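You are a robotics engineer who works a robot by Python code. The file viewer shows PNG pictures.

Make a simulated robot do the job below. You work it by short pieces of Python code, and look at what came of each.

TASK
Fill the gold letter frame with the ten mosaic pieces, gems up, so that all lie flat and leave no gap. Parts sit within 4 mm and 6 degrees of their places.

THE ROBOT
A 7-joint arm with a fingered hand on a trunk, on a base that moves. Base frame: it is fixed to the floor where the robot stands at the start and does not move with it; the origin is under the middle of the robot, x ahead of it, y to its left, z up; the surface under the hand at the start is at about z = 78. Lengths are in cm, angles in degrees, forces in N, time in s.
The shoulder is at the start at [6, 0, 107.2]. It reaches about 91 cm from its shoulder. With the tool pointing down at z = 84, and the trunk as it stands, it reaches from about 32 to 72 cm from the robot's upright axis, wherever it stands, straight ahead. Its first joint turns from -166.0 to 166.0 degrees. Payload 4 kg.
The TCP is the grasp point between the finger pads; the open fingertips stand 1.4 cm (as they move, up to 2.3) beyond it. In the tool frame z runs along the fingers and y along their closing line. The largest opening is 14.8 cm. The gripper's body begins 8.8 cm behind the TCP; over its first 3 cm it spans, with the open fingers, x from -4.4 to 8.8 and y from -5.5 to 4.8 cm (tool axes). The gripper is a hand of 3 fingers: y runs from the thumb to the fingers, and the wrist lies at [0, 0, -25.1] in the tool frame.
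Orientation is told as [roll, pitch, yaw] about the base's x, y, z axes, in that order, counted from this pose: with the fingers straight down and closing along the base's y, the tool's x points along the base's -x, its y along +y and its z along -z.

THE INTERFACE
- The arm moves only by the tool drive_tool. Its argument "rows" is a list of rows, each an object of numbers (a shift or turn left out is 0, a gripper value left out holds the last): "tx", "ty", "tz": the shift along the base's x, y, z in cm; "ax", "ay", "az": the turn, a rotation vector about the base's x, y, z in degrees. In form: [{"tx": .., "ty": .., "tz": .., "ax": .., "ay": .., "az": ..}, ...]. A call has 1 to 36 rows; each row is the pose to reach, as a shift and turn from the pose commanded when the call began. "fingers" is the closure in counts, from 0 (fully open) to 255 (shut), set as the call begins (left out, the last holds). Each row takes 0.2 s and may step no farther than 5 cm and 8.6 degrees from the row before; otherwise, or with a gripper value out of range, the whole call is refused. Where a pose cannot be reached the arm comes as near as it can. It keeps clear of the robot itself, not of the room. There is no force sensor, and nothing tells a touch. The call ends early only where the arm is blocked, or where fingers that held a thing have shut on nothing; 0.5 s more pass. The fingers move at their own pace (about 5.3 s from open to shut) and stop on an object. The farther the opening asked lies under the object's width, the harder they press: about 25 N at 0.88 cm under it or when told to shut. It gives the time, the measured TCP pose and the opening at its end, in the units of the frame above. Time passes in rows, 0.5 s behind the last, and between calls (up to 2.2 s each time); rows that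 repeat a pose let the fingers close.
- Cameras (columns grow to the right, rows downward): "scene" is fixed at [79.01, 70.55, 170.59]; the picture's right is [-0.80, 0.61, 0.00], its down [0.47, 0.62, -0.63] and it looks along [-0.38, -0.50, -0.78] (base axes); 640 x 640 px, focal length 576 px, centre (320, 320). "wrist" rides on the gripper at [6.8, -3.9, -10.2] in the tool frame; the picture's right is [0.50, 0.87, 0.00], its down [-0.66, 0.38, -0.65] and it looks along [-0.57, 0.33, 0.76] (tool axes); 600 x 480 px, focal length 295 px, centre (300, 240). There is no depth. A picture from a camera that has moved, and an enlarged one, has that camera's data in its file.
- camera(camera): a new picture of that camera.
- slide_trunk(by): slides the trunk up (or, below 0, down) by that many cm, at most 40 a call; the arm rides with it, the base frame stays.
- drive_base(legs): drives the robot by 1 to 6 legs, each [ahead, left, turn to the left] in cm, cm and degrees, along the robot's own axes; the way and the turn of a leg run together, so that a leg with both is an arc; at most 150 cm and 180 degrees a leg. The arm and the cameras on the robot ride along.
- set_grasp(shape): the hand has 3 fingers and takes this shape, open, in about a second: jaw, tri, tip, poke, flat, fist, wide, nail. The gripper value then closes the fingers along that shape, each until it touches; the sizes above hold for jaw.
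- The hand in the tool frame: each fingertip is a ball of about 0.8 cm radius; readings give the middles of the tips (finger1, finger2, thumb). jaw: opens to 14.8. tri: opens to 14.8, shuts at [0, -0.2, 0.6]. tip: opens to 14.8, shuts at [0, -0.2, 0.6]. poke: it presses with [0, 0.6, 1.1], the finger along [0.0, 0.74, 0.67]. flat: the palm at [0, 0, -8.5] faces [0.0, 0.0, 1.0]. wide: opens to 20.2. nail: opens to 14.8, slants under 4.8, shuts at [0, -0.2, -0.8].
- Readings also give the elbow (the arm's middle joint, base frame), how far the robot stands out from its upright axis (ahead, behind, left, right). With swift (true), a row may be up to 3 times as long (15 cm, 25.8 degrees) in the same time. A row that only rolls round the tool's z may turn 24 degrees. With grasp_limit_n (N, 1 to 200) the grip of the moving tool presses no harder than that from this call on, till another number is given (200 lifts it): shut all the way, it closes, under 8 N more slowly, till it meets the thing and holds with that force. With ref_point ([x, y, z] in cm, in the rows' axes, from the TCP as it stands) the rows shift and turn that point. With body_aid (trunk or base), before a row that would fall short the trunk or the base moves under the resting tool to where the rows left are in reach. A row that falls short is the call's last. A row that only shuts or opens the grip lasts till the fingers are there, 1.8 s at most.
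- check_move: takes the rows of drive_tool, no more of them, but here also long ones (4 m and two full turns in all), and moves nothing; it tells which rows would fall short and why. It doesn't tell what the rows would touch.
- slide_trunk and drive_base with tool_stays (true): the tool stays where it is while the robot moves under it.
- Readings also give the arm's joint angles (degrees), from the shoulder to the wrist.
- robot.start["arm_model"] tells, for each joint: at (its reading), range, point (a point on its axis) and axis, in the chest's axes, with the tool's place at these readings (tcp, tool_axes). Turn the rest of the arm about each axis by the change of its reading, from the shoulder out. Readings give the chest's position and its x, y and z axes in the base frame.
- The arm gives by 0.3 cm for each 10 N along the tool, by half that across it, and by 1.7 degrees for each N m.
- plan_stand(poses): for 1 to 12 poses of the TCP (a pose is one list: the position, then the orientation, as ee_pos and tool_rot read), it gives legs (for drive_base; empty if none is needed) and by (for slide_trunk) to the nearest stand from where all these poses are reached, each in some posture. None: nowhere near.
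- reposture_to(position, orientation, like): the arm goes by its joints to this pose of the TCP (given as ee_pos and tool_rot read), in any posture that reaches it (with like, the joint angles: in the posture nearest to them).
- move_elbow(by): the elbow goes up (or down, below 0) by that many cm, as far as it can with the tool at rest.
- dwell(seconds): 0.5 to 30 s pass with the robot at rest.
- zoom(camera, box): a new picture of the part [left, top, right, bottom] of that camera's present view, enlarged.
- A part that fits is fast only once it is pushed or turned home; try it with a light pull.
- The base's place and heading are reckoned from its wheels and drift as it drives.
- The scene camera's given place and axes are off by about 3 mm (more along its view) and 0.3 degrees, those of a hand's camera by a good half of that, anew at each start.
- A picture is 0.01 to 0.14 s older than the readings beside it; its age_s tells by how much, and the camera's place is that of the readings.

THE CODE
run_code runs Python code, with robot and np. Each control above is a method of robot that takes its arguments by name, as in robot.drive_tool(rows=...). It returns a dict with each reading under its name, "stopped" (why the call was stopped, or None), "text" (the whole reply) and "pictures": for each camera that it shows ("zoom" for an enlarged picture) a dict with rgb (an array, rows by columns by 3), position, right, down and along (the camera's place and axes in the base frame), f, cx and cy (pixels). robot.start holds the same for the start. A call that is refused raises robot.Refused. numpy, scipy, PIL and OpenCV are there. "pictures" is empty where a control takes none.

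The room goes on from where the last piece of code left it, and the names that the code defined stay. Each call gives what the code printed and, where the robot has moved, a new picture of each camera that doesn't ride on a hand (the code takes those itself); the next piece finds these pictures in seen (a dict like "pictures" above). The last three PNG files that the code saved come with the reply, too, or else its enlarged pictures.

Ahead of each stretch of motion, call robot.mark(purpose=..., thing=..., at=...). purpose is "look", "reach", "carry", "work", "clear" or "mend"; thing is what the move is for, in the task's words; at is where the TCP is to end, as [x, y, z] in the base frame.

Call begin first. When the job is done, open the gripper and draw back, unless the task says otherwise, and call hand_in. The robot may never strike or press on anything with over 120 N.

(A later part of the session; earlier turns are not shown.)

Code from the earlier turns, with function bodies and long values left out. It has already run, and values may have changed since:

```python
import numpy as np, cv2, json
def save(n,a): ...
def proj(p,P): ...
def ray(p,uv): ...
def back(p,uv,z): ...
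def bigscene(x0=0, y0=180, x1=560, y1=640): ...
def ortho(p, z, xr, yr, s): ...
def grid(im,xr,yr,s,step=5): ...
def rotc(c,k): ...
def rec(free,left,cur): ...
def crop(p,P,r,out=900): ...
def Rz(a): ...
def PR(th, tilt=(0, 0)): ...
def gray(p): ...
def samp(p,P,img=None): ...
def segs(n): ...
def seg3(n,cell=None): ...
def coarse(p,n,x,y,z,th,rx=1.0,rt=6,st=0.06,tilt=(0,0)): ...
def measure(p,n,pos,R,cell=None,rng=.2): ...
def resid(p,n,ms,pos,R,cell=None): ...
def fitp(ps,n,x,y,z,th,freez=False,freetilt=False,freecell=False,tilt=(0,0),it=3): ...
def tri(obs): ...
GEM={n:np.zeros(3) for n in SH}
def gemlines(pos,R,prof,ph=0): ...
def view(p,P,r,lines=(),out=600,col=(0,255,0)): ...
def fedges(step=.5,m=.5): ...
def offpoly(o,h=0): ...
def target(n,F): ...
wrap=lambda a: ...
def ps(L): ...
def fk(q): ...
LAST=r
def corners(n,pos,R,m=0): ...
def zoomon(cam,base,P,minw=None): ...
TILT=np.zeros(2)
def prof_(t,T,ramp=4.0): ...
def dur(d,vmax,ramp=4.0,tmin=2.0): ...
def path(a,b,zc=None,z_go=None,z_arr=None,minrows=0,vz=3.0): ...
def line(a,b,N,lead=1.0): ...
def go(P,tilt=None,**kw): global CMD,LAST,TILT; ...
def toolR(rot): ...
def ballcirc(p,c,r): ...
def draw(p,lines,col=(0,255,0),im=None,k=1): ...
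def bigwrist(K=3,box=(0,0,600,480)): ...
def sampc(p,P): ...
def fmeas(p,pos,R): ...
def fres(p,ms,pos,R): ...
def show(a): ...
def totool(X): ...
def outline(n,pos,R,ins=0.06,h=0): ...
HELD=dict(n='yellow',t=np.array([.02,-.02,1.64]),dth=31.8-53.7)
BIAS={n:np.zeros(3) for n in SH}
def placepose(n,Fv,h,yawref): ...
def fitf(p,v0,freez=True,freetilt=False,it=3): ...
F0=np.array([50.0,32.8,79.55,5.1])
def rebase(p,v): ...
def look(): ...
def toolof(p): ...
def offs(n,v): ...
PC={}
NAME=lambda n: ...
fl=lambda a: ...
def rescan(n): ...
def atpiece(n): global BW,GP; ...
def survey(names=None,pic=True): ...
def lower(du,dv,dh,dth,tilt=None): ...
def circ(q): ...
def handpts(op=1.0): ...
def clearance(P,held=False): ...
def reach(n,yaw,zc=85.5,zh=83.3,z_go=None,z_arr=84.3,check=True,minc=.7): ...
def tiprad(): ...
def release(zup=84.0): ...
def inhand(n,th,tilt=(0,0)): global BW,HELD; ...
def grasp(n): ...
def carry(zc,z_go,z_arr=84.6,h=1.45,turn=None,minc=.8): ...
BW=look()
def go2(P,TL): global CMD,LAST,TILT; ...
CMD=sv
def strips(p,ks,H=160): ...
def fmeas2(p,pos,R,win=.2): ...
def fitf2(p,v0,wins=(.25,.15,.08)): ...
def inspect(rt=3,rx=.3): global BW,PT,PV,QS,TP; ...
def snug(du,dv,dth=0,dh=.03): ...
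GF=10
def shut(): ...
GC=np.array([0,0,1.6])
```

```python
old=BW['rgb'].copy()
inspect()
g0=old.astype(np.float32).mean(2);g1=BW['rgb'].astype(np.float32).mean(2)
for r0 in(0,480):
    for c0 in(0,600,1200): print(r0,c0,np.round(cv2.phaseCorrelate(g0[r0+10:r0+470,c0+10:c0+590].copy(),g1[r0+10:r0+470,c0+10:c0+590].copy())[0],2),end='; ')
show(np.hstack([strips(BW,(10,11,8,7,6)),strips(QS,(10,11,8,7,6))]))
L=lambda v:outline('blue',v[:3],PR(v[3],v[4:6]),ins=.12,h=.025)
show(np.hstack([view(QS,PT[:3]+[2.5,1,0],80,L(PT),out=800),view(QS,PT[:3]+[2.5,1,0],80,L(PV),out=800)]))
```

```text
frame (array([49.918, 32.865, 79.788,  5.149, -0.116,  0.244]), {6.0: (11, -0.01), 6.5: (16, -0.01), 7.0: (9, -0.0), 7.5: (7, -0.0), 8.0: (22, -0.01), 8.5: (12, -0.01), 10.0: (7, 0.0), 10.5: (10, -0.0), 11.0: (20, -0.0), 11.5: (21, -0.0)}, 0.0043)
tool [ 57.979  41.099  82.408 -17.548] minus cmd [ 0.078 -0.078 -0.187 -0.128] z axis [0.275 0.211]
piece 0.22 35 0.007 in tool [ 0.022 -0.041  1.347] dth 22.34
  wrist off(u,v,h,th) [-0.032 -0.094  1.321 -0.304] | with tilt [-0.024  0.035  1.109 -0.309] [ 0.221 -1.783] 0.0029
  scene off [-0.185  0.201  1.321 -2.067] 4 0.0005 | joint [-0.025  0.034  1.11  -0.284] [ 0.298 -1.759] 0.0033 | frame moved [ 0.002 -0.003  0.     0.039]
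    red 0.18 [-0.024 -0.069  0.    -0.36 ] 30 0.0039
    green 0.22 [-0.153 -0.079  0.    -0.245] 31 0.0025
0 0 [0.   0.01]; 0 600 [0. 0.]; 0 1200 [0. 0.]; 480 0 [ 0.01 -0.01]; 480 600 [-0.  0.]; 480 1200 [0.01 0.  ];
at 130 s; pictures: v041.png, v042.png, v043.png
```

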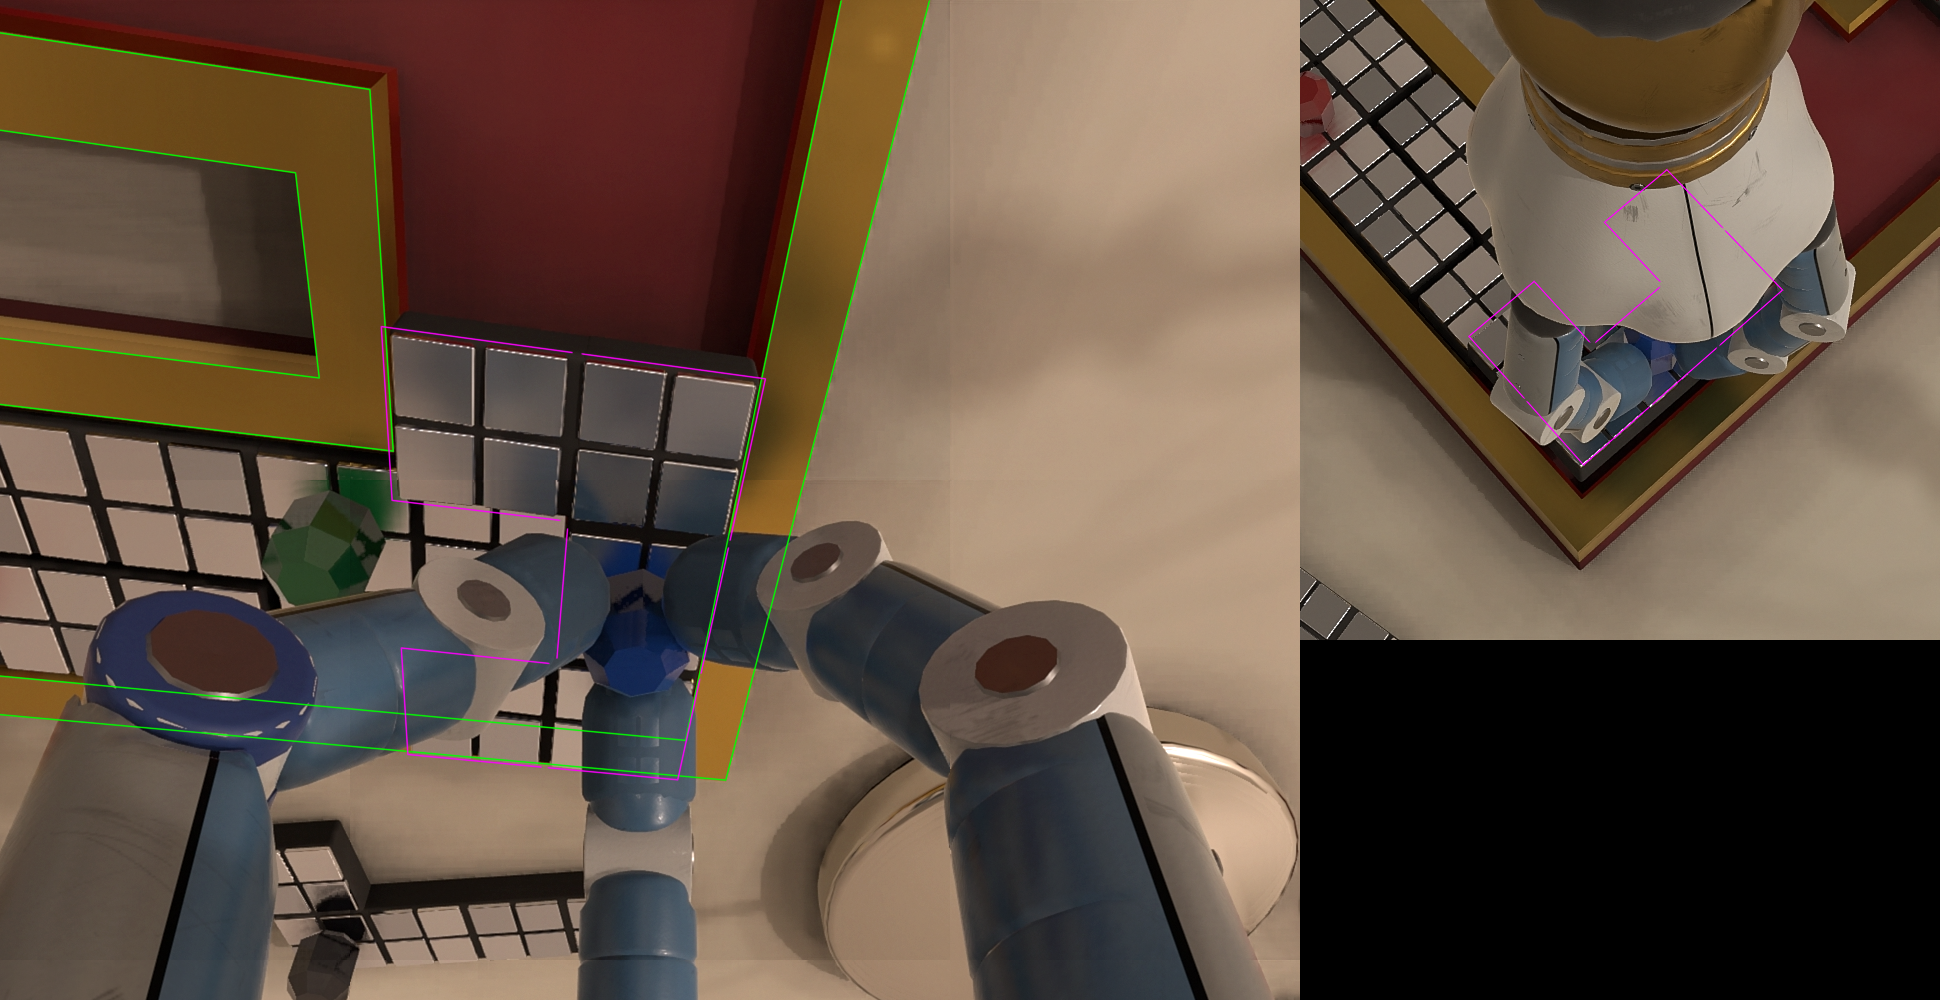

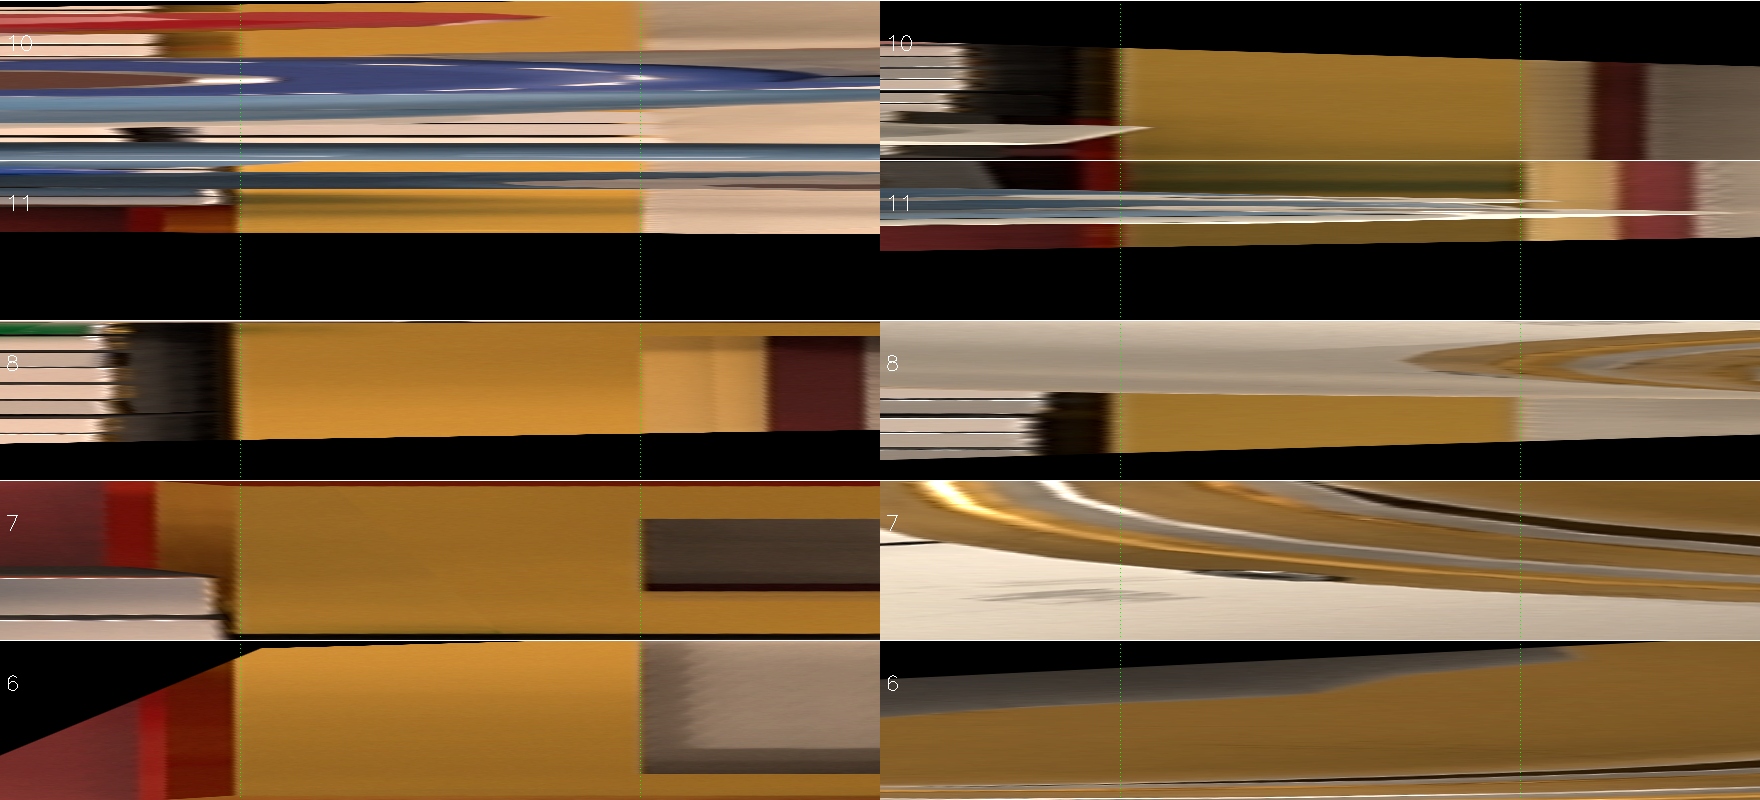

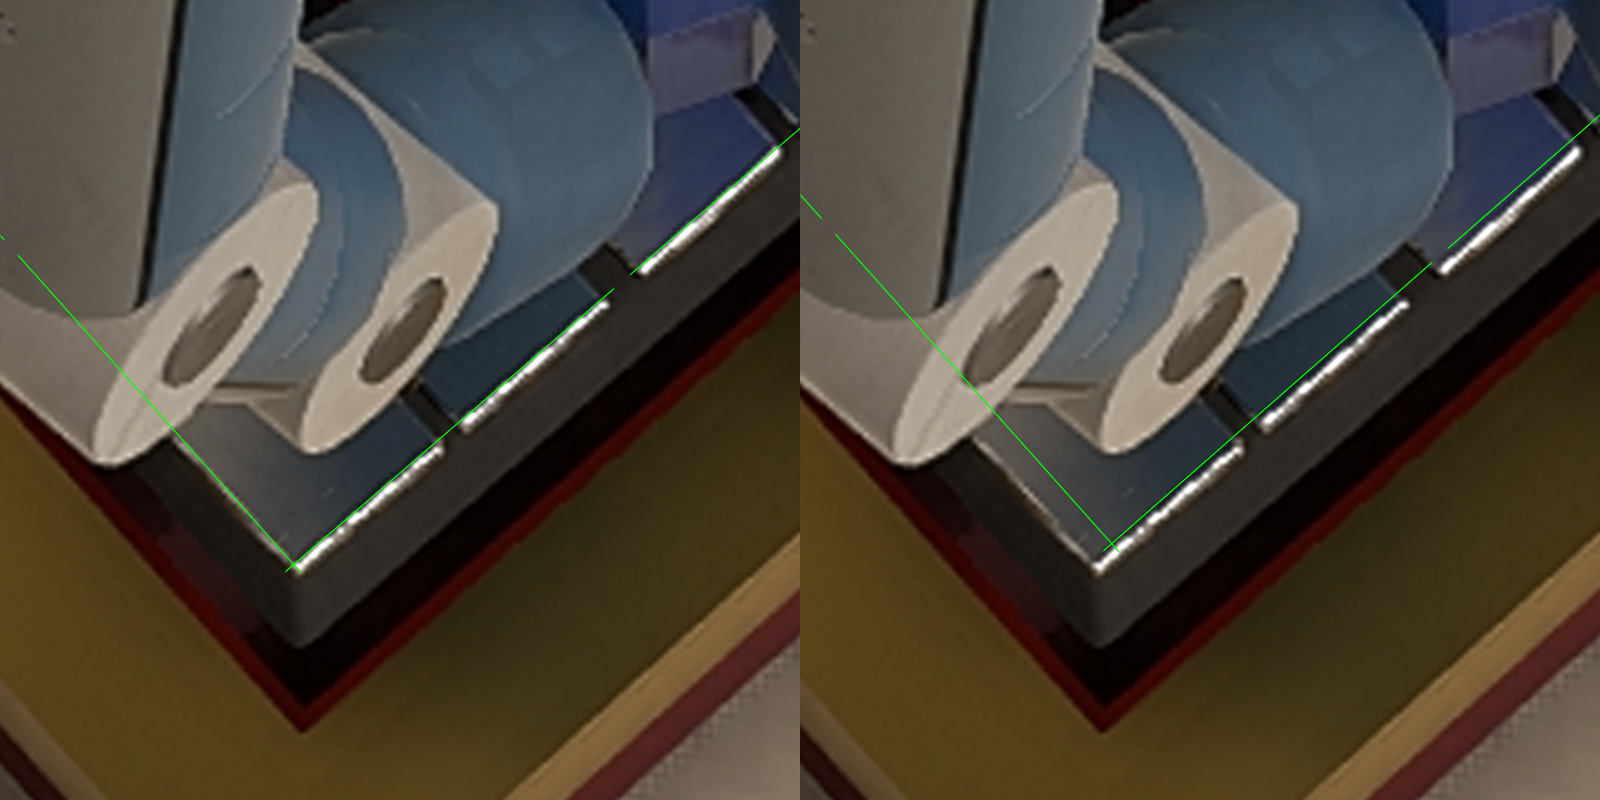

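```python
def lower2(du,dv,dh,dth,tb=(0,0),end=(0,0),N=7):
    t=np.arange(1,N+1.);s=prof_(t,2,99);z=prof_(t-1.3,N-1.3,99);e=prof_(t-(N-2.5),2.5,99);R=PR(F0[3])
    P=CMD+np.outer(s,np.r_[R@[du,dv,0],dth])+np.outer(z,[0,0,dh,0])+np.outer(e,np.r_[R@[*end,0],0])
    tl=(Rz(-CMD[3])@[*tb,0])[:2];go2(P,TILT+np.outer(s,tl));inspect()
lower2(-.065,-.05,-1.13,.25,tb=(-.25,1.75),end=(.11,.07))
```

```text
131.3 [57.9, 41.16, 81.38] [-0.6, 1.5, -17.2] 1.21 None
frame (array([50.048, 32.794, 79.719,  5.079, -0.007,  0.05 ]), {6.0: (14, -0.0), 6.5: (15, -0.01), 7.0: (8, -0.01), 7.5: (7, -0.0), 8.0: (21, -0.01), 8.5: (9, -0.01), 10.0: (17, 0.0), 10.5: (20, -0.0), 11.0: (21, -0.0), 11.5: (21, -0.0)}, 0.0037)
tool [ 57.873  41.143  81.304 -17.177] minus cmd [-0.052  0.009 -0.161 -0.007] z axis [-1.559 -0.123]
piece 0.22 35 0.0023 in tool [-0.08  -0.018  1.512] dth 22.75
  wrist off(u,v,h,th) [-0.063 -0.141  0.05   0.473] | with tilt [-0.062 -0.129  0.032  0.498] [ 0.203 -0.234] 0.0027
  scene off [-0.171 -0.129  0.05  -2.112] 7 0.0372 | joint [-0.062 -0.109 -0.006  0.504] [ 0.142 -0.471] 0.0034 | frame moved [ 0.001 -0.003  0.     0.084]
    red 0.14 [-0.028 -0.065  0.    -0.098] 23 0.0054
    green 0.19 [-0.156 -0.085  0.    -0.158] 29 0.003
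at 131 s; pictures: scene, v044.png
```

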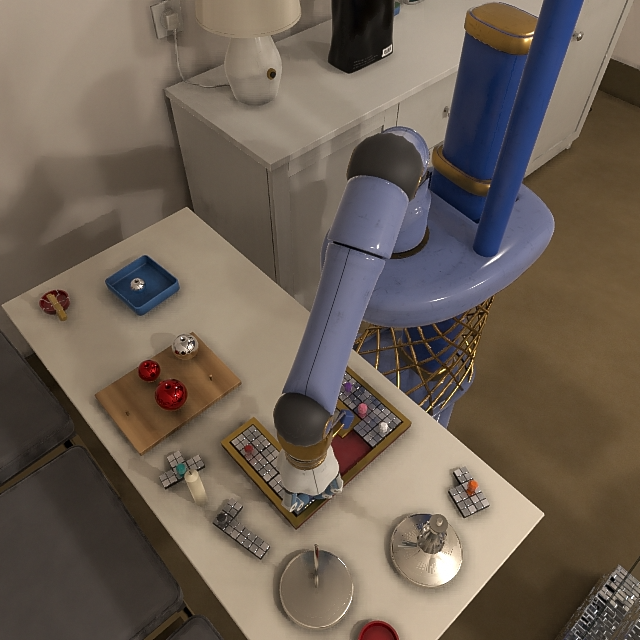

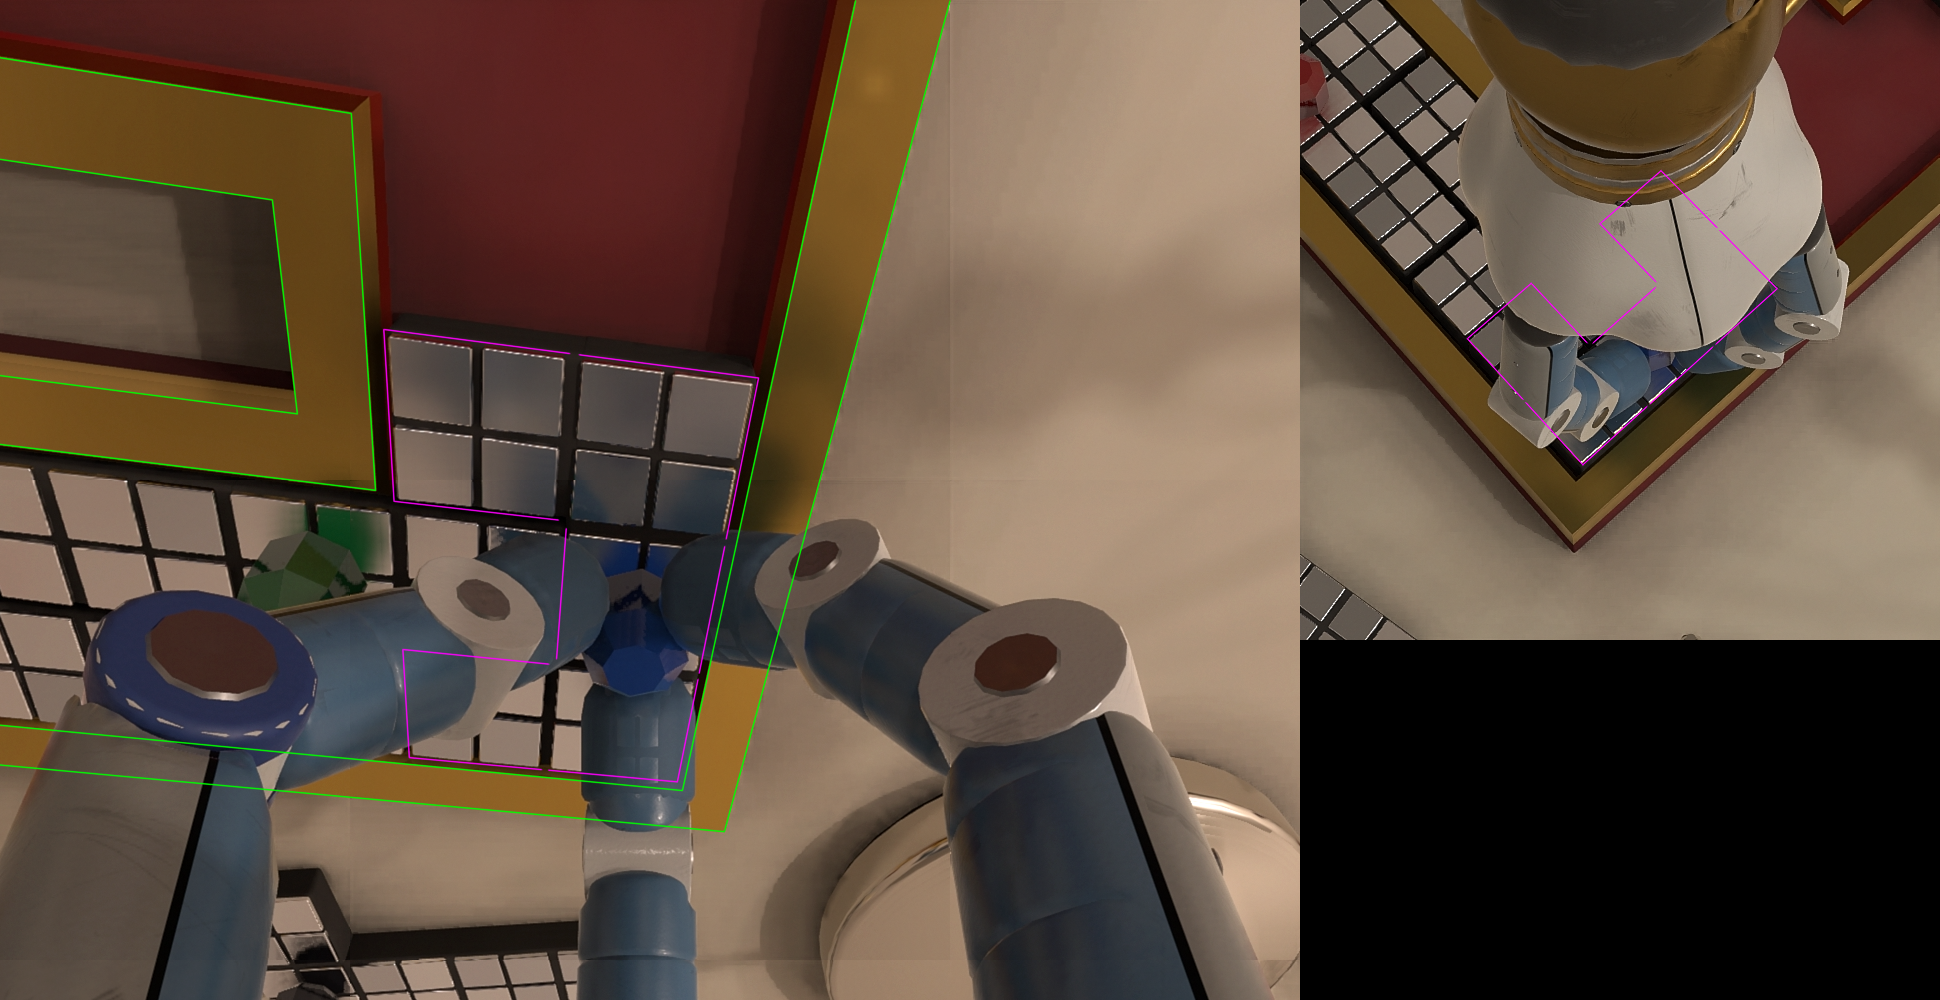

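```python
snug(.05,.25,dth=-.3,dh=0);inspect()
```

```text
t 132.1 rows 2 cmd [ 58.178  41.106  81.465 -17.471] ee [58.08, 41.14, 81.51] [-0.6, 1.5, -17.8] w 1.16 tips [[1.11, 0.69, 0.6], [-1.21, 0.73, 0.63], [0.05, -1.32, 0.62]] stopped None
frame (array([50.08 , 32.797, 79.682,  5.016,  0.022,  0.013]), {6.0: (11, -0.01), 6.5: (15, -0.01), 7.0: (7, -0.01), 7.5: (7, -0.0), 8.0: (21, -0.01), 8.5: (10, -0.01), 10.0: (17, 0.0), 10.5: (19, -0.0), 11.0: (21, -0.0), 11.5: (22, -0.0)}, 0.0044)
tool [ 58.087  41.121  81.332 -17.715] minus cmd [-0.092  0.015 -0.134 -0.244] z axis [-1.597 -0.137]
piece 0.22 35 0.0021 in tool [-0.1   -0.003  1.563] dth 22.48
  wrist off(u,v,h,th) [-0.029  0.091  0.027 -0.333] | with tilt [-0.029  0.088  0.032 -0.337] [-0.028  0.066] 0.002
  scene off [-0.025  0.016  0.027 -0.525] 7 0.0747 | joint [-0.029  0.08   0.045 -0.365] [-0.167  0.175] 0.0033 | frame moved [-0.002 -0.003  0.     0.034]
    red 0.14 [-0.029 -0.065  0.    -0.105] 23 0.0047
    green 0.19 [-0.135 -0.048  0.    -0.448] 29 0.0024
at 132 s; pictures: scene, v045.png
```

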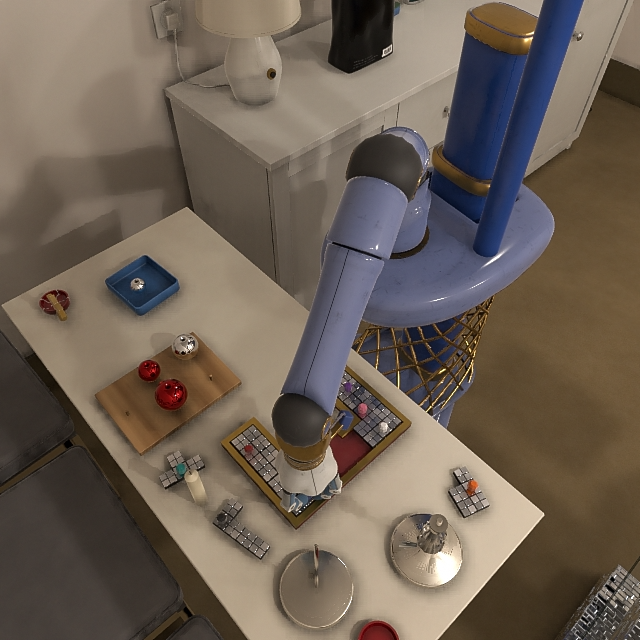

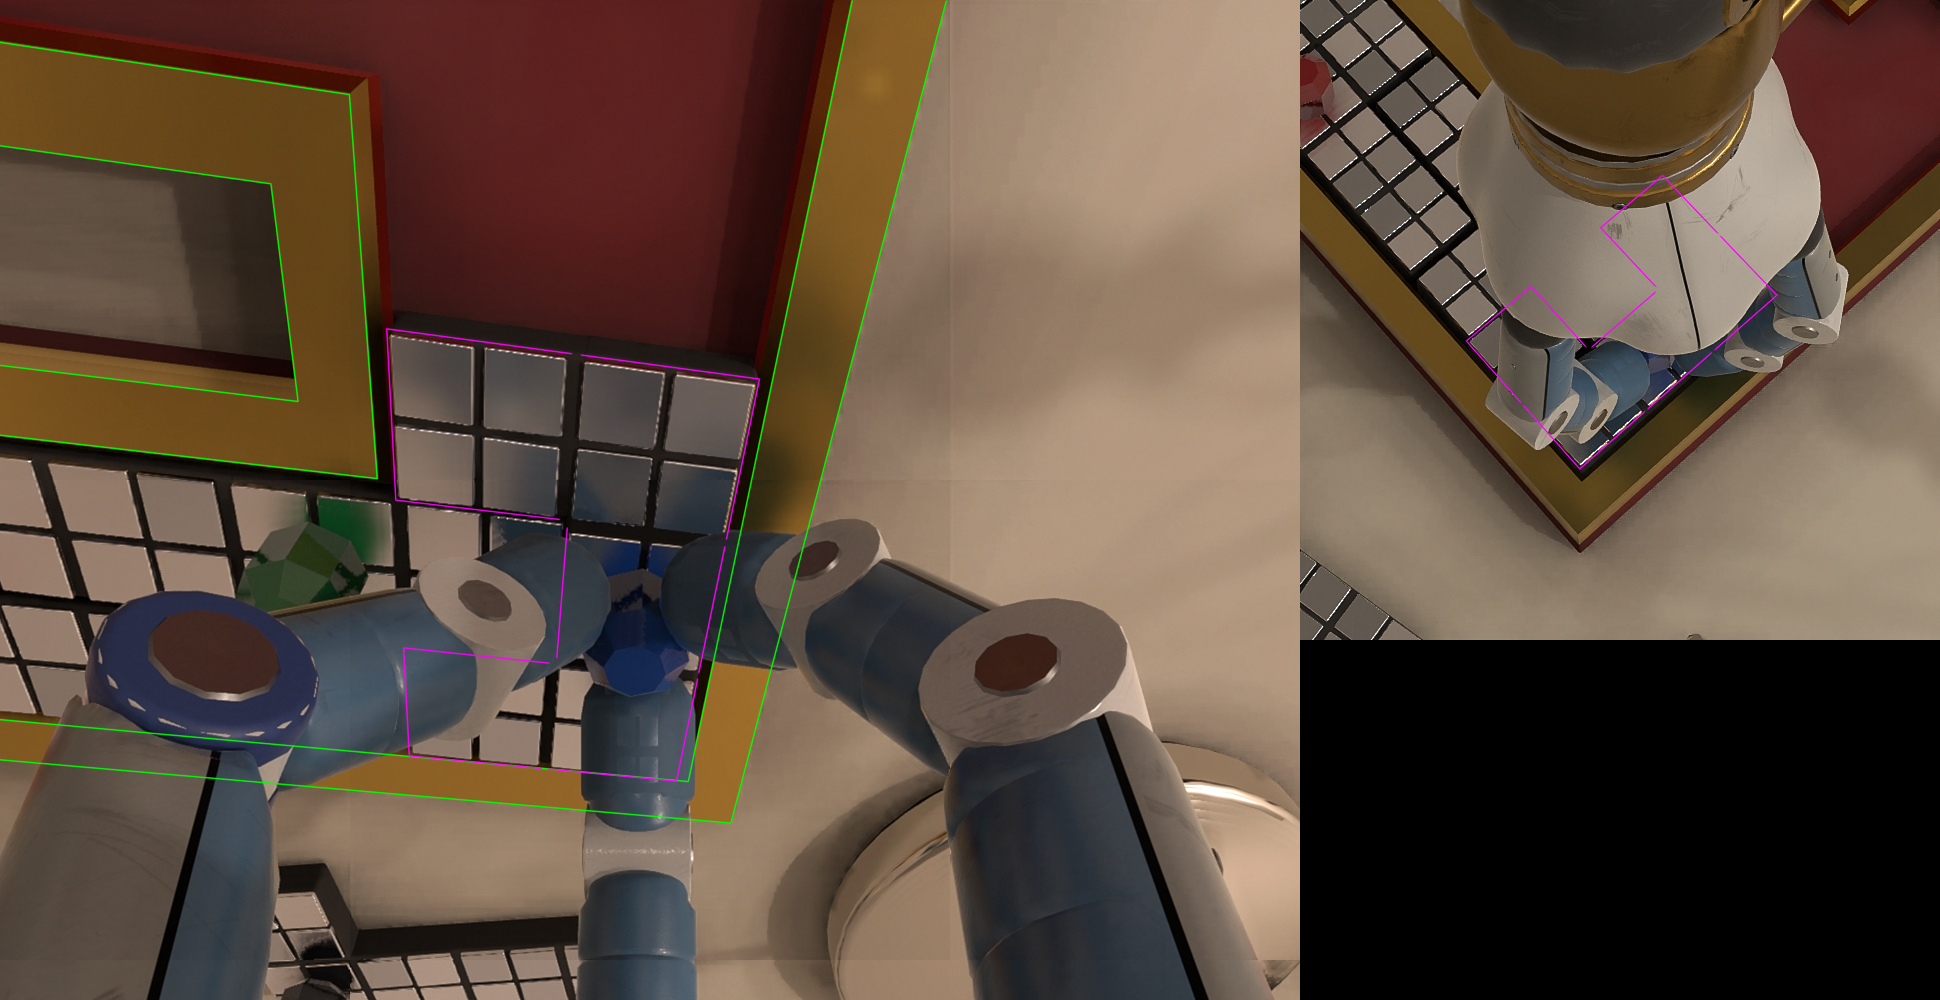

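```python
def reach(n,yaw,zc=85.5,zh=83.3,z_go=None,z_arr=84.3,check=True,minc=.7):
    if check: rescan(n)
    v=PC[n];g=v[:3]+PR(v[3])@GEM[n];yaw=v[3]+7.5*round((yaw-v[3])/7.5)
    P=path(CMD,[g[0],g[1],zh,yaw],zc=zc,z_go=z_go,z_arr=z_arr);P2=np.vstack([P,[g[0],g[1],80.55,yaw]]);c=clearance(P2);print('yaw',yaw,'clearance',c);assert min([9,*c.values()])>=minc
    ck=robot.check_move(rows=[dict(tx=float(q[0]-CMD[0]),ty=float(q[1]-CMD[1]),tz=float(q[2]-CMD[2]),az=float(q[3]-CMD[3])) for q in P2])['text'];assert ck.startswith('every row'),ck
    robot.mark(purpose='reach',thing=NAME(n),at=fl(g+GC))
    go(P,tilt=(0,0));atpiece(n)
release()
reach('orange',99,zc=86.0,z_arr=84.5)
survey()
```

```text
t 133.6 rows 1 cmd [ 58.178  41.106  81.465 -17.471] ee [58.1, 41.15, 81.5] [-0.7, 1.5, -17.7] w 2.87 tips [[2.02, 1.11, 0.62], [-2.0, 1.22, 0.58], [0.01, -2.38, 0.62]] stopped None
t 134.7 rows 4 cmd [ 58.178  41.106  84.    -17.471] ee [58.17, 41.24, 83.86] [-0.6, 1.5, -17.7] w 2.96 tips [[2.02, 1.11, 0.62], [-2.0, 1.22, 0.58], [0.01, -2.38, 0.62]] stopped None
rescan orange [  0.35  35.67  56.26 -13.48]
yaw 99.01200748169924 clearance {'rod': 1.1}
t 139.4 rows 21 cmd [35.67  56.26  83.3   99.012] ee [35.66, 56.4, 83.29] [0.1, 0.1, 99.0] w 2.96 tips [[2.02, 1.11, 0.62], [-2.0, 1.22, 0.58], [0.01, -2.38, 0.62]] stopped None
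seen 0.27 [ 35.636  56.359  79.    -13.468] (43, 0.007336700994705403) free z [ 35.654  56.328  79.074 -13.502] (43, 0.003183248911954095) scene [ 35.67   56.26   79.    -13.488]
   yellow 0.28 [ 0.008 -0.003  0.     0.171] 25 0.0036 tilt [ 0.047 -0.068]
   purple 0.31 [0.103 0.01  0.    0.129] 37 0.0047 tilt [0.074 0.284]
   red 0.35 [-0.016 -0.05   0.    -0.199] 66 0.0043 tilt [-0.207 -0.242]
   pink 0.33 [ 0.063 -0.033  0.    -0.085] 49 0.0039 tilt [-0.06  -0.272]
   white 0.3 [0.044 0.01  0.    0.41 ] 37 0.0034 tilt [ 0.188 -0.014]
   green 0.34 [-0.135 -0.039  0.    -0.326] 52 0.005 tilt [-0.129  0.072]
   blue 0.35 [-0.041  0.083  0.    -0.309] 51 0.0035 tilt [0.072 0.175]
   frame moved [ 0.001 -0.003  0.     0.003]
at 139 s; pictures: scene, v046.png, v047.png
```

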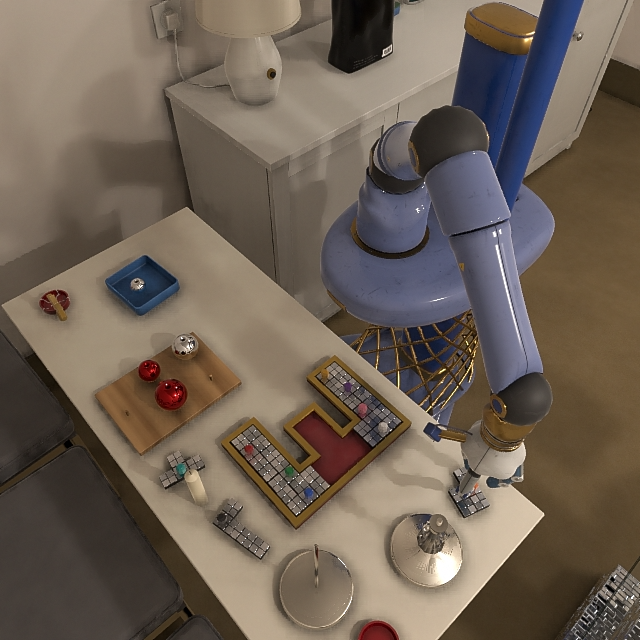

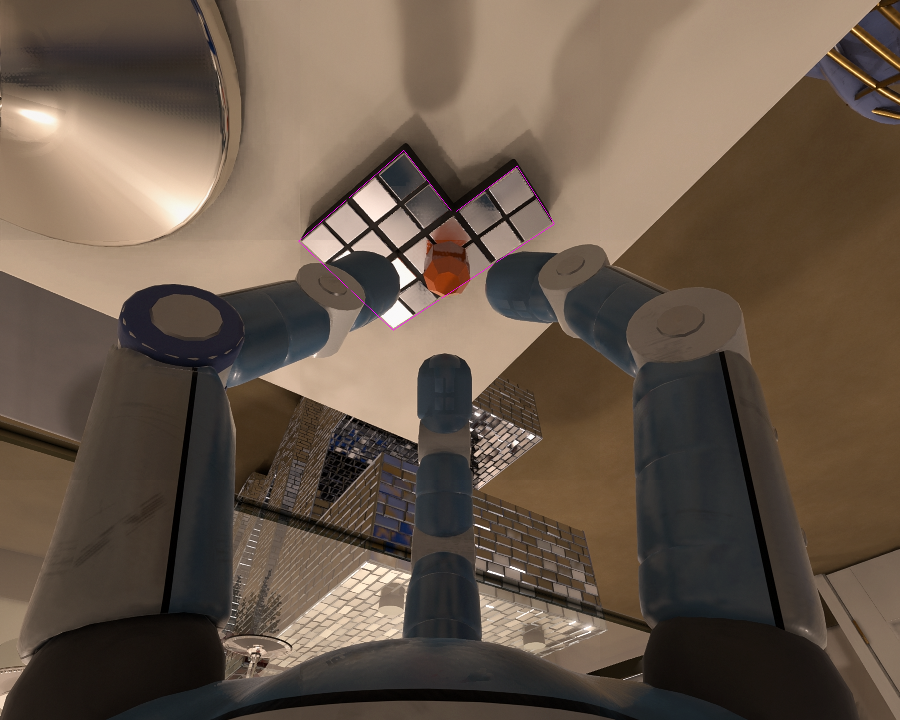

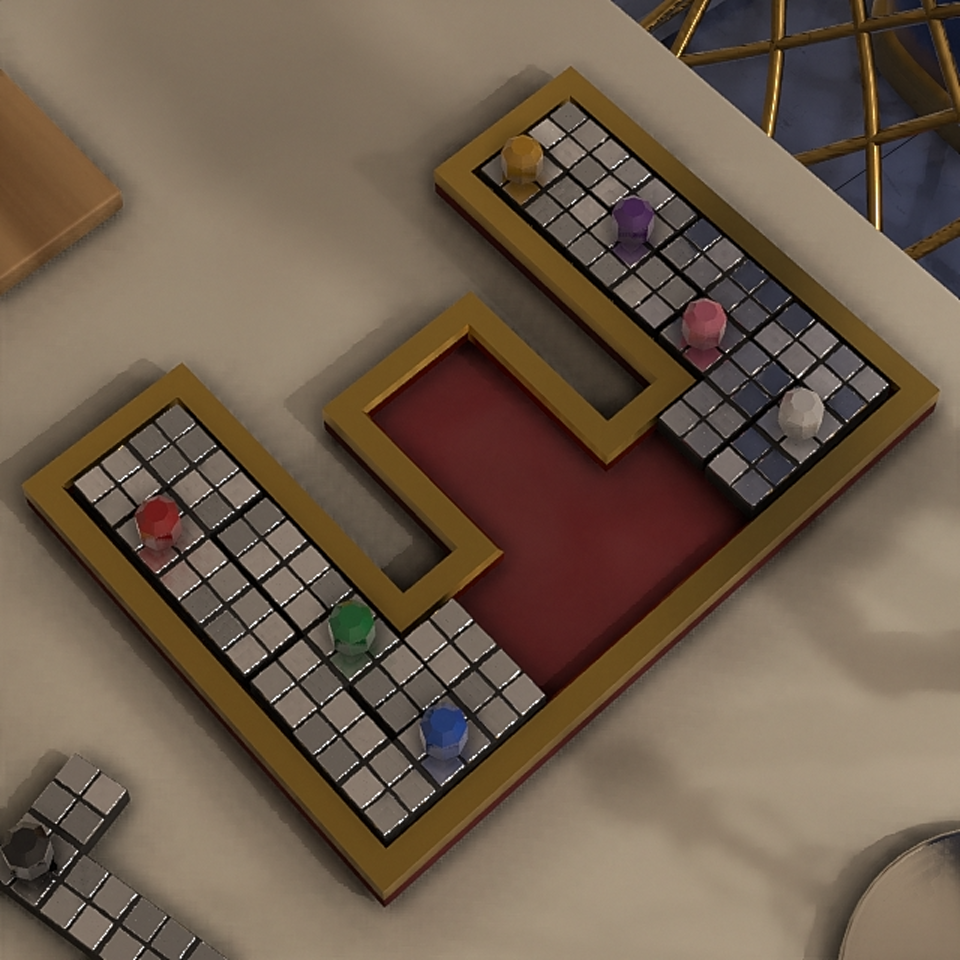

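```python
def inhand(n,th,tilt=(0,0)):
    global HELD,BW
    BW=look();T,R,yw=toolof(BW);p0=T+R@[0,0,1.55]-PR(th)@GEM[n]
    b=coarse(BW,n,*p0,th,rx=.3,rt=4,tilt=tilt);a=fitp(BW,n,b[1],b[2],p0[2],b[3],freez=True,tilt=tilt);a=fitp(BW,n,*a[0][:4],freez=True,freetilt=True)
    HELD=dict(n=n,t=(a[0][:3]-T)@R,dth=wrap(a[0][3]-yw));print(HELD,round(b[0],2),a[0][4:6],a[1:])
BIAS['orange']=np.array([.02,-.03,0])
grasp('orange')
carry(86.3,83.0,z_arr=84.8,h=1.55)
```

```text
t 140.6 rows 5 cmd [35.664 56.188 80.684 99.012] ee [35.64, 56.27, 80.67] [0.1, 0.1, 99.0] w 2.96 tips [[2.02, 1.11, 0.62], [-2.0, 1.22, 0.58], [0.01, -2.38, 0.62]] stopped None
t 142.4 rows 4 cmd [35.664 56.188 80.684 99.012] ee [35.63, 56.26, 80.67] [0.1, 0.0, 99.0] w 1.2 tips [[1.37, 0.74, 0.55], [-1.09, 0.74, 0.59], [-0.02, -1.33, 0.58]] stopped None
{'n': 'orange', 't': array([0.096, 0.043, 1.428]), 'dth': np.float64(-111.13697707867387)} 0.16 [-0.313  0.103] (29, 0.0027435317065132026)
clearance {}
t 148.7 rows 30 cmd [ 51.221  32.783  82.718 -63.763] ee [51.16, 32.98, 82.75] [-0.1, 0.0, -63.8] w 1.29 tips [[1.37, 0.74, 0.55], [-1.0, 0.65, 0.59], [-0.02, -1.33, 0.58]] stopped None
frame (array([49.952, 32.724, 79.644,  4.92 ,  0.033,  0.179]), {1.0: (1, -0.01), 1.5: (2, -0.01), 2.0: (23, -0.0), 2.5: (25, -0.0), 3.0: (5, -0.0), 3.5: (5, -0.0), 4.0: (17, -0.0), 4.5: (15, -0.0), 8.0: (15, -0.01), 8.5: (5, -0.01), 9.0: (4, -0.01), 9.5: (5, -0.02), 10.0: (20, 0.0), 10.5: (22, -0.0), 11.0: (32, -0.0), 11.5: (30, -0.0)}, 0.0025)
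tool [ 51.26   32.865  82.628 -63.619] minus cmd [ 0.039  0.082 -0.09   0.144] z axis [ 0.09  -0.078]
piece 0.14 27 0.009 in tool [0.048 0.077 1.561] dth -112.54
  wrist off(u,v,h,th) [-0.023  0.067  1.327 -1.26 ] | with tilt [-0.084  0.03   1.483 -0.066] [ 1.803 -1.939] 0.0029
  scene off [0.025 0.015 1.327 1.089] 8 0.007 | joint [-0.079  0.03   1.479 -0.167] [ 1.761 -1.824] 0.0039 | frame moved [0.004 0.003 0.    0.044]
    yellow 0.17 [-0.002  0.013  0.     0.308] 14 0.0047
    purple 0.09 [0.104 0.019 0.    0.598] 10 0.0034
    red 0.16 [-0.026 -0.069  0.    -0.157] 33 0.0049
    green 0.16 [-0.137 -0.055  0.    -0.393] 25 0.003
    blue 0.24 [-0.03   0.061  0.    -0.266] 40 0.0047
at 149 s; pictures: scene, v048.png
```

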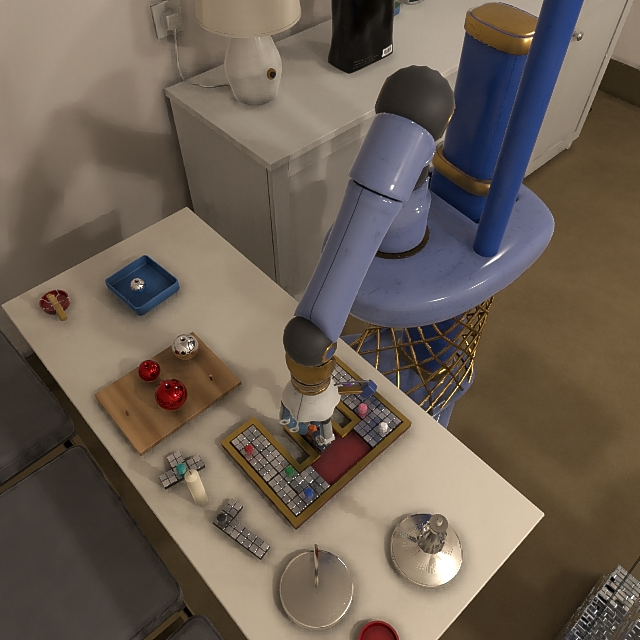

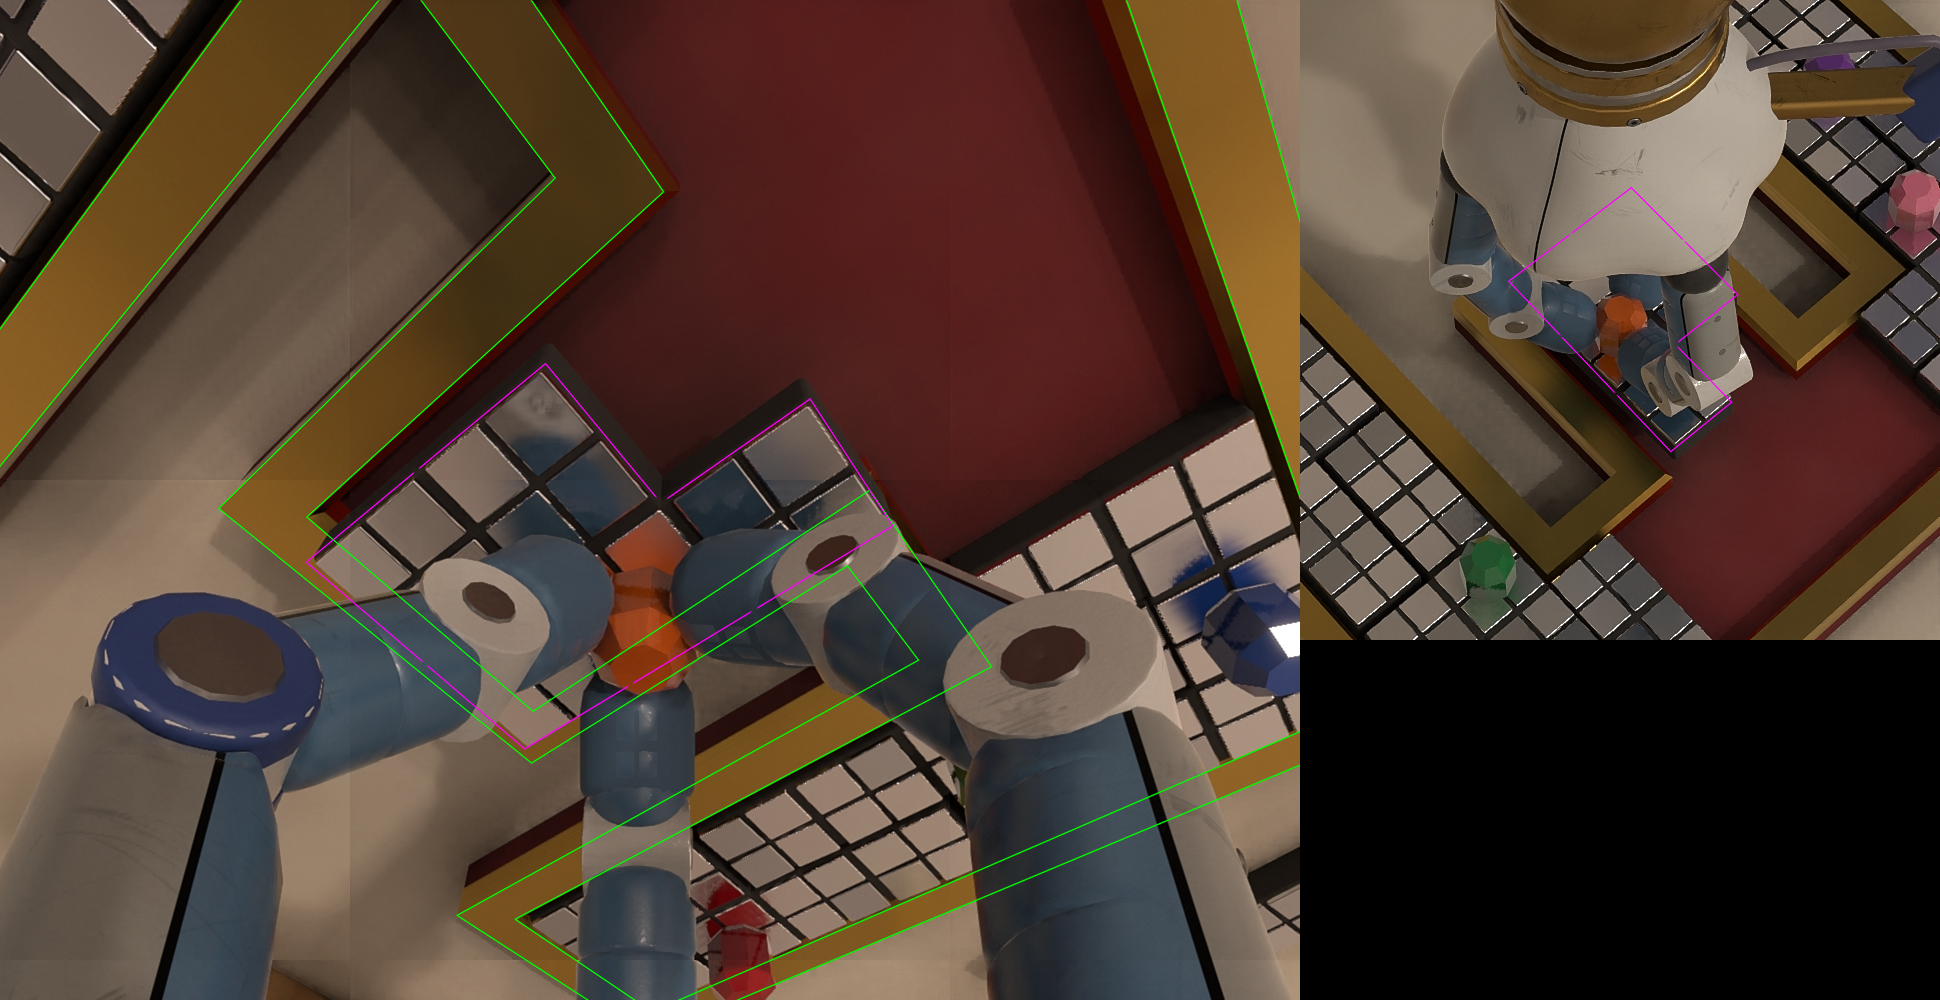

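```python
lower2(.05,.04,-1.52,.1,tb=(-1.6,1.7),end=(.07,.05))
```

```text
150.3 [51.32, 32.8, 81.21] [-2.2, -0.7, -63.6] 1.29 None
frame (array([50.003, 32.714, 79.577,  5.074, -0.004, -0.016]), {1.0: (1, -0.01), 2.0: (23, -0.0), 2.5: (25, -0.0), 3.0: (5, -0.0), 3.5: (5, -0.0), 4.0: (17, -0.0), 4.5: (15, 0.01), 5.0: (2, -0.01), 5.5: (2, -0.01), 6.0: (1, -0.01), 6.5: (3, -0.01), 8.0: (17, -0.01), 8.5: (10, -0.01), 9.0: (1, -0.01), 9.5: (6, -0.02), 10.0: (17, 0.0), 10.5: (21, -0.01), 11.0: (32, -0.0), 11.5: (30, -0.0)}, 0.0029)
tool [ 51.319  32.757  81.171 -63.572] minus cmd [-0.003  0.085 -0.027  0.091] z axis [-1.674 -1.603]
piece 0.14 28 0.0032 in tool [0.115 0.078 1.409] dth -111.63
  wrist off(u,v,h,th) [ 0.06   0.046  0.019 -0.3  ] | with tilt [0.051 0.047 0.043 0.008] [ 0.06  -0.814] 0.0031
  scene off [0.085 0.129 0.019 2.257] 4 0.0013 | joint [ 0.057  0.051  0.029 -0.068] [-0.065 -0.671] 0.0028 | frame moved [0.001 0.001 0.    0.053]
    yellow 0.16 [-0.005  0.003  0.     0.021] 10 0.0053
    purple 0.09 [0.102 0.025 0.    0.356] 10 0.0054
    red 0.16 [-0.028 -0.068  0.    -0.145] 33 0.0072
    green 0.16 [-0.14  -0.069  0.    -0.212] 28 0.0042
    blue 0.19 [-0.029  0.059  0.    -0.314] 34 0.004
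at 150 s; pictures: scene, v049.png
```

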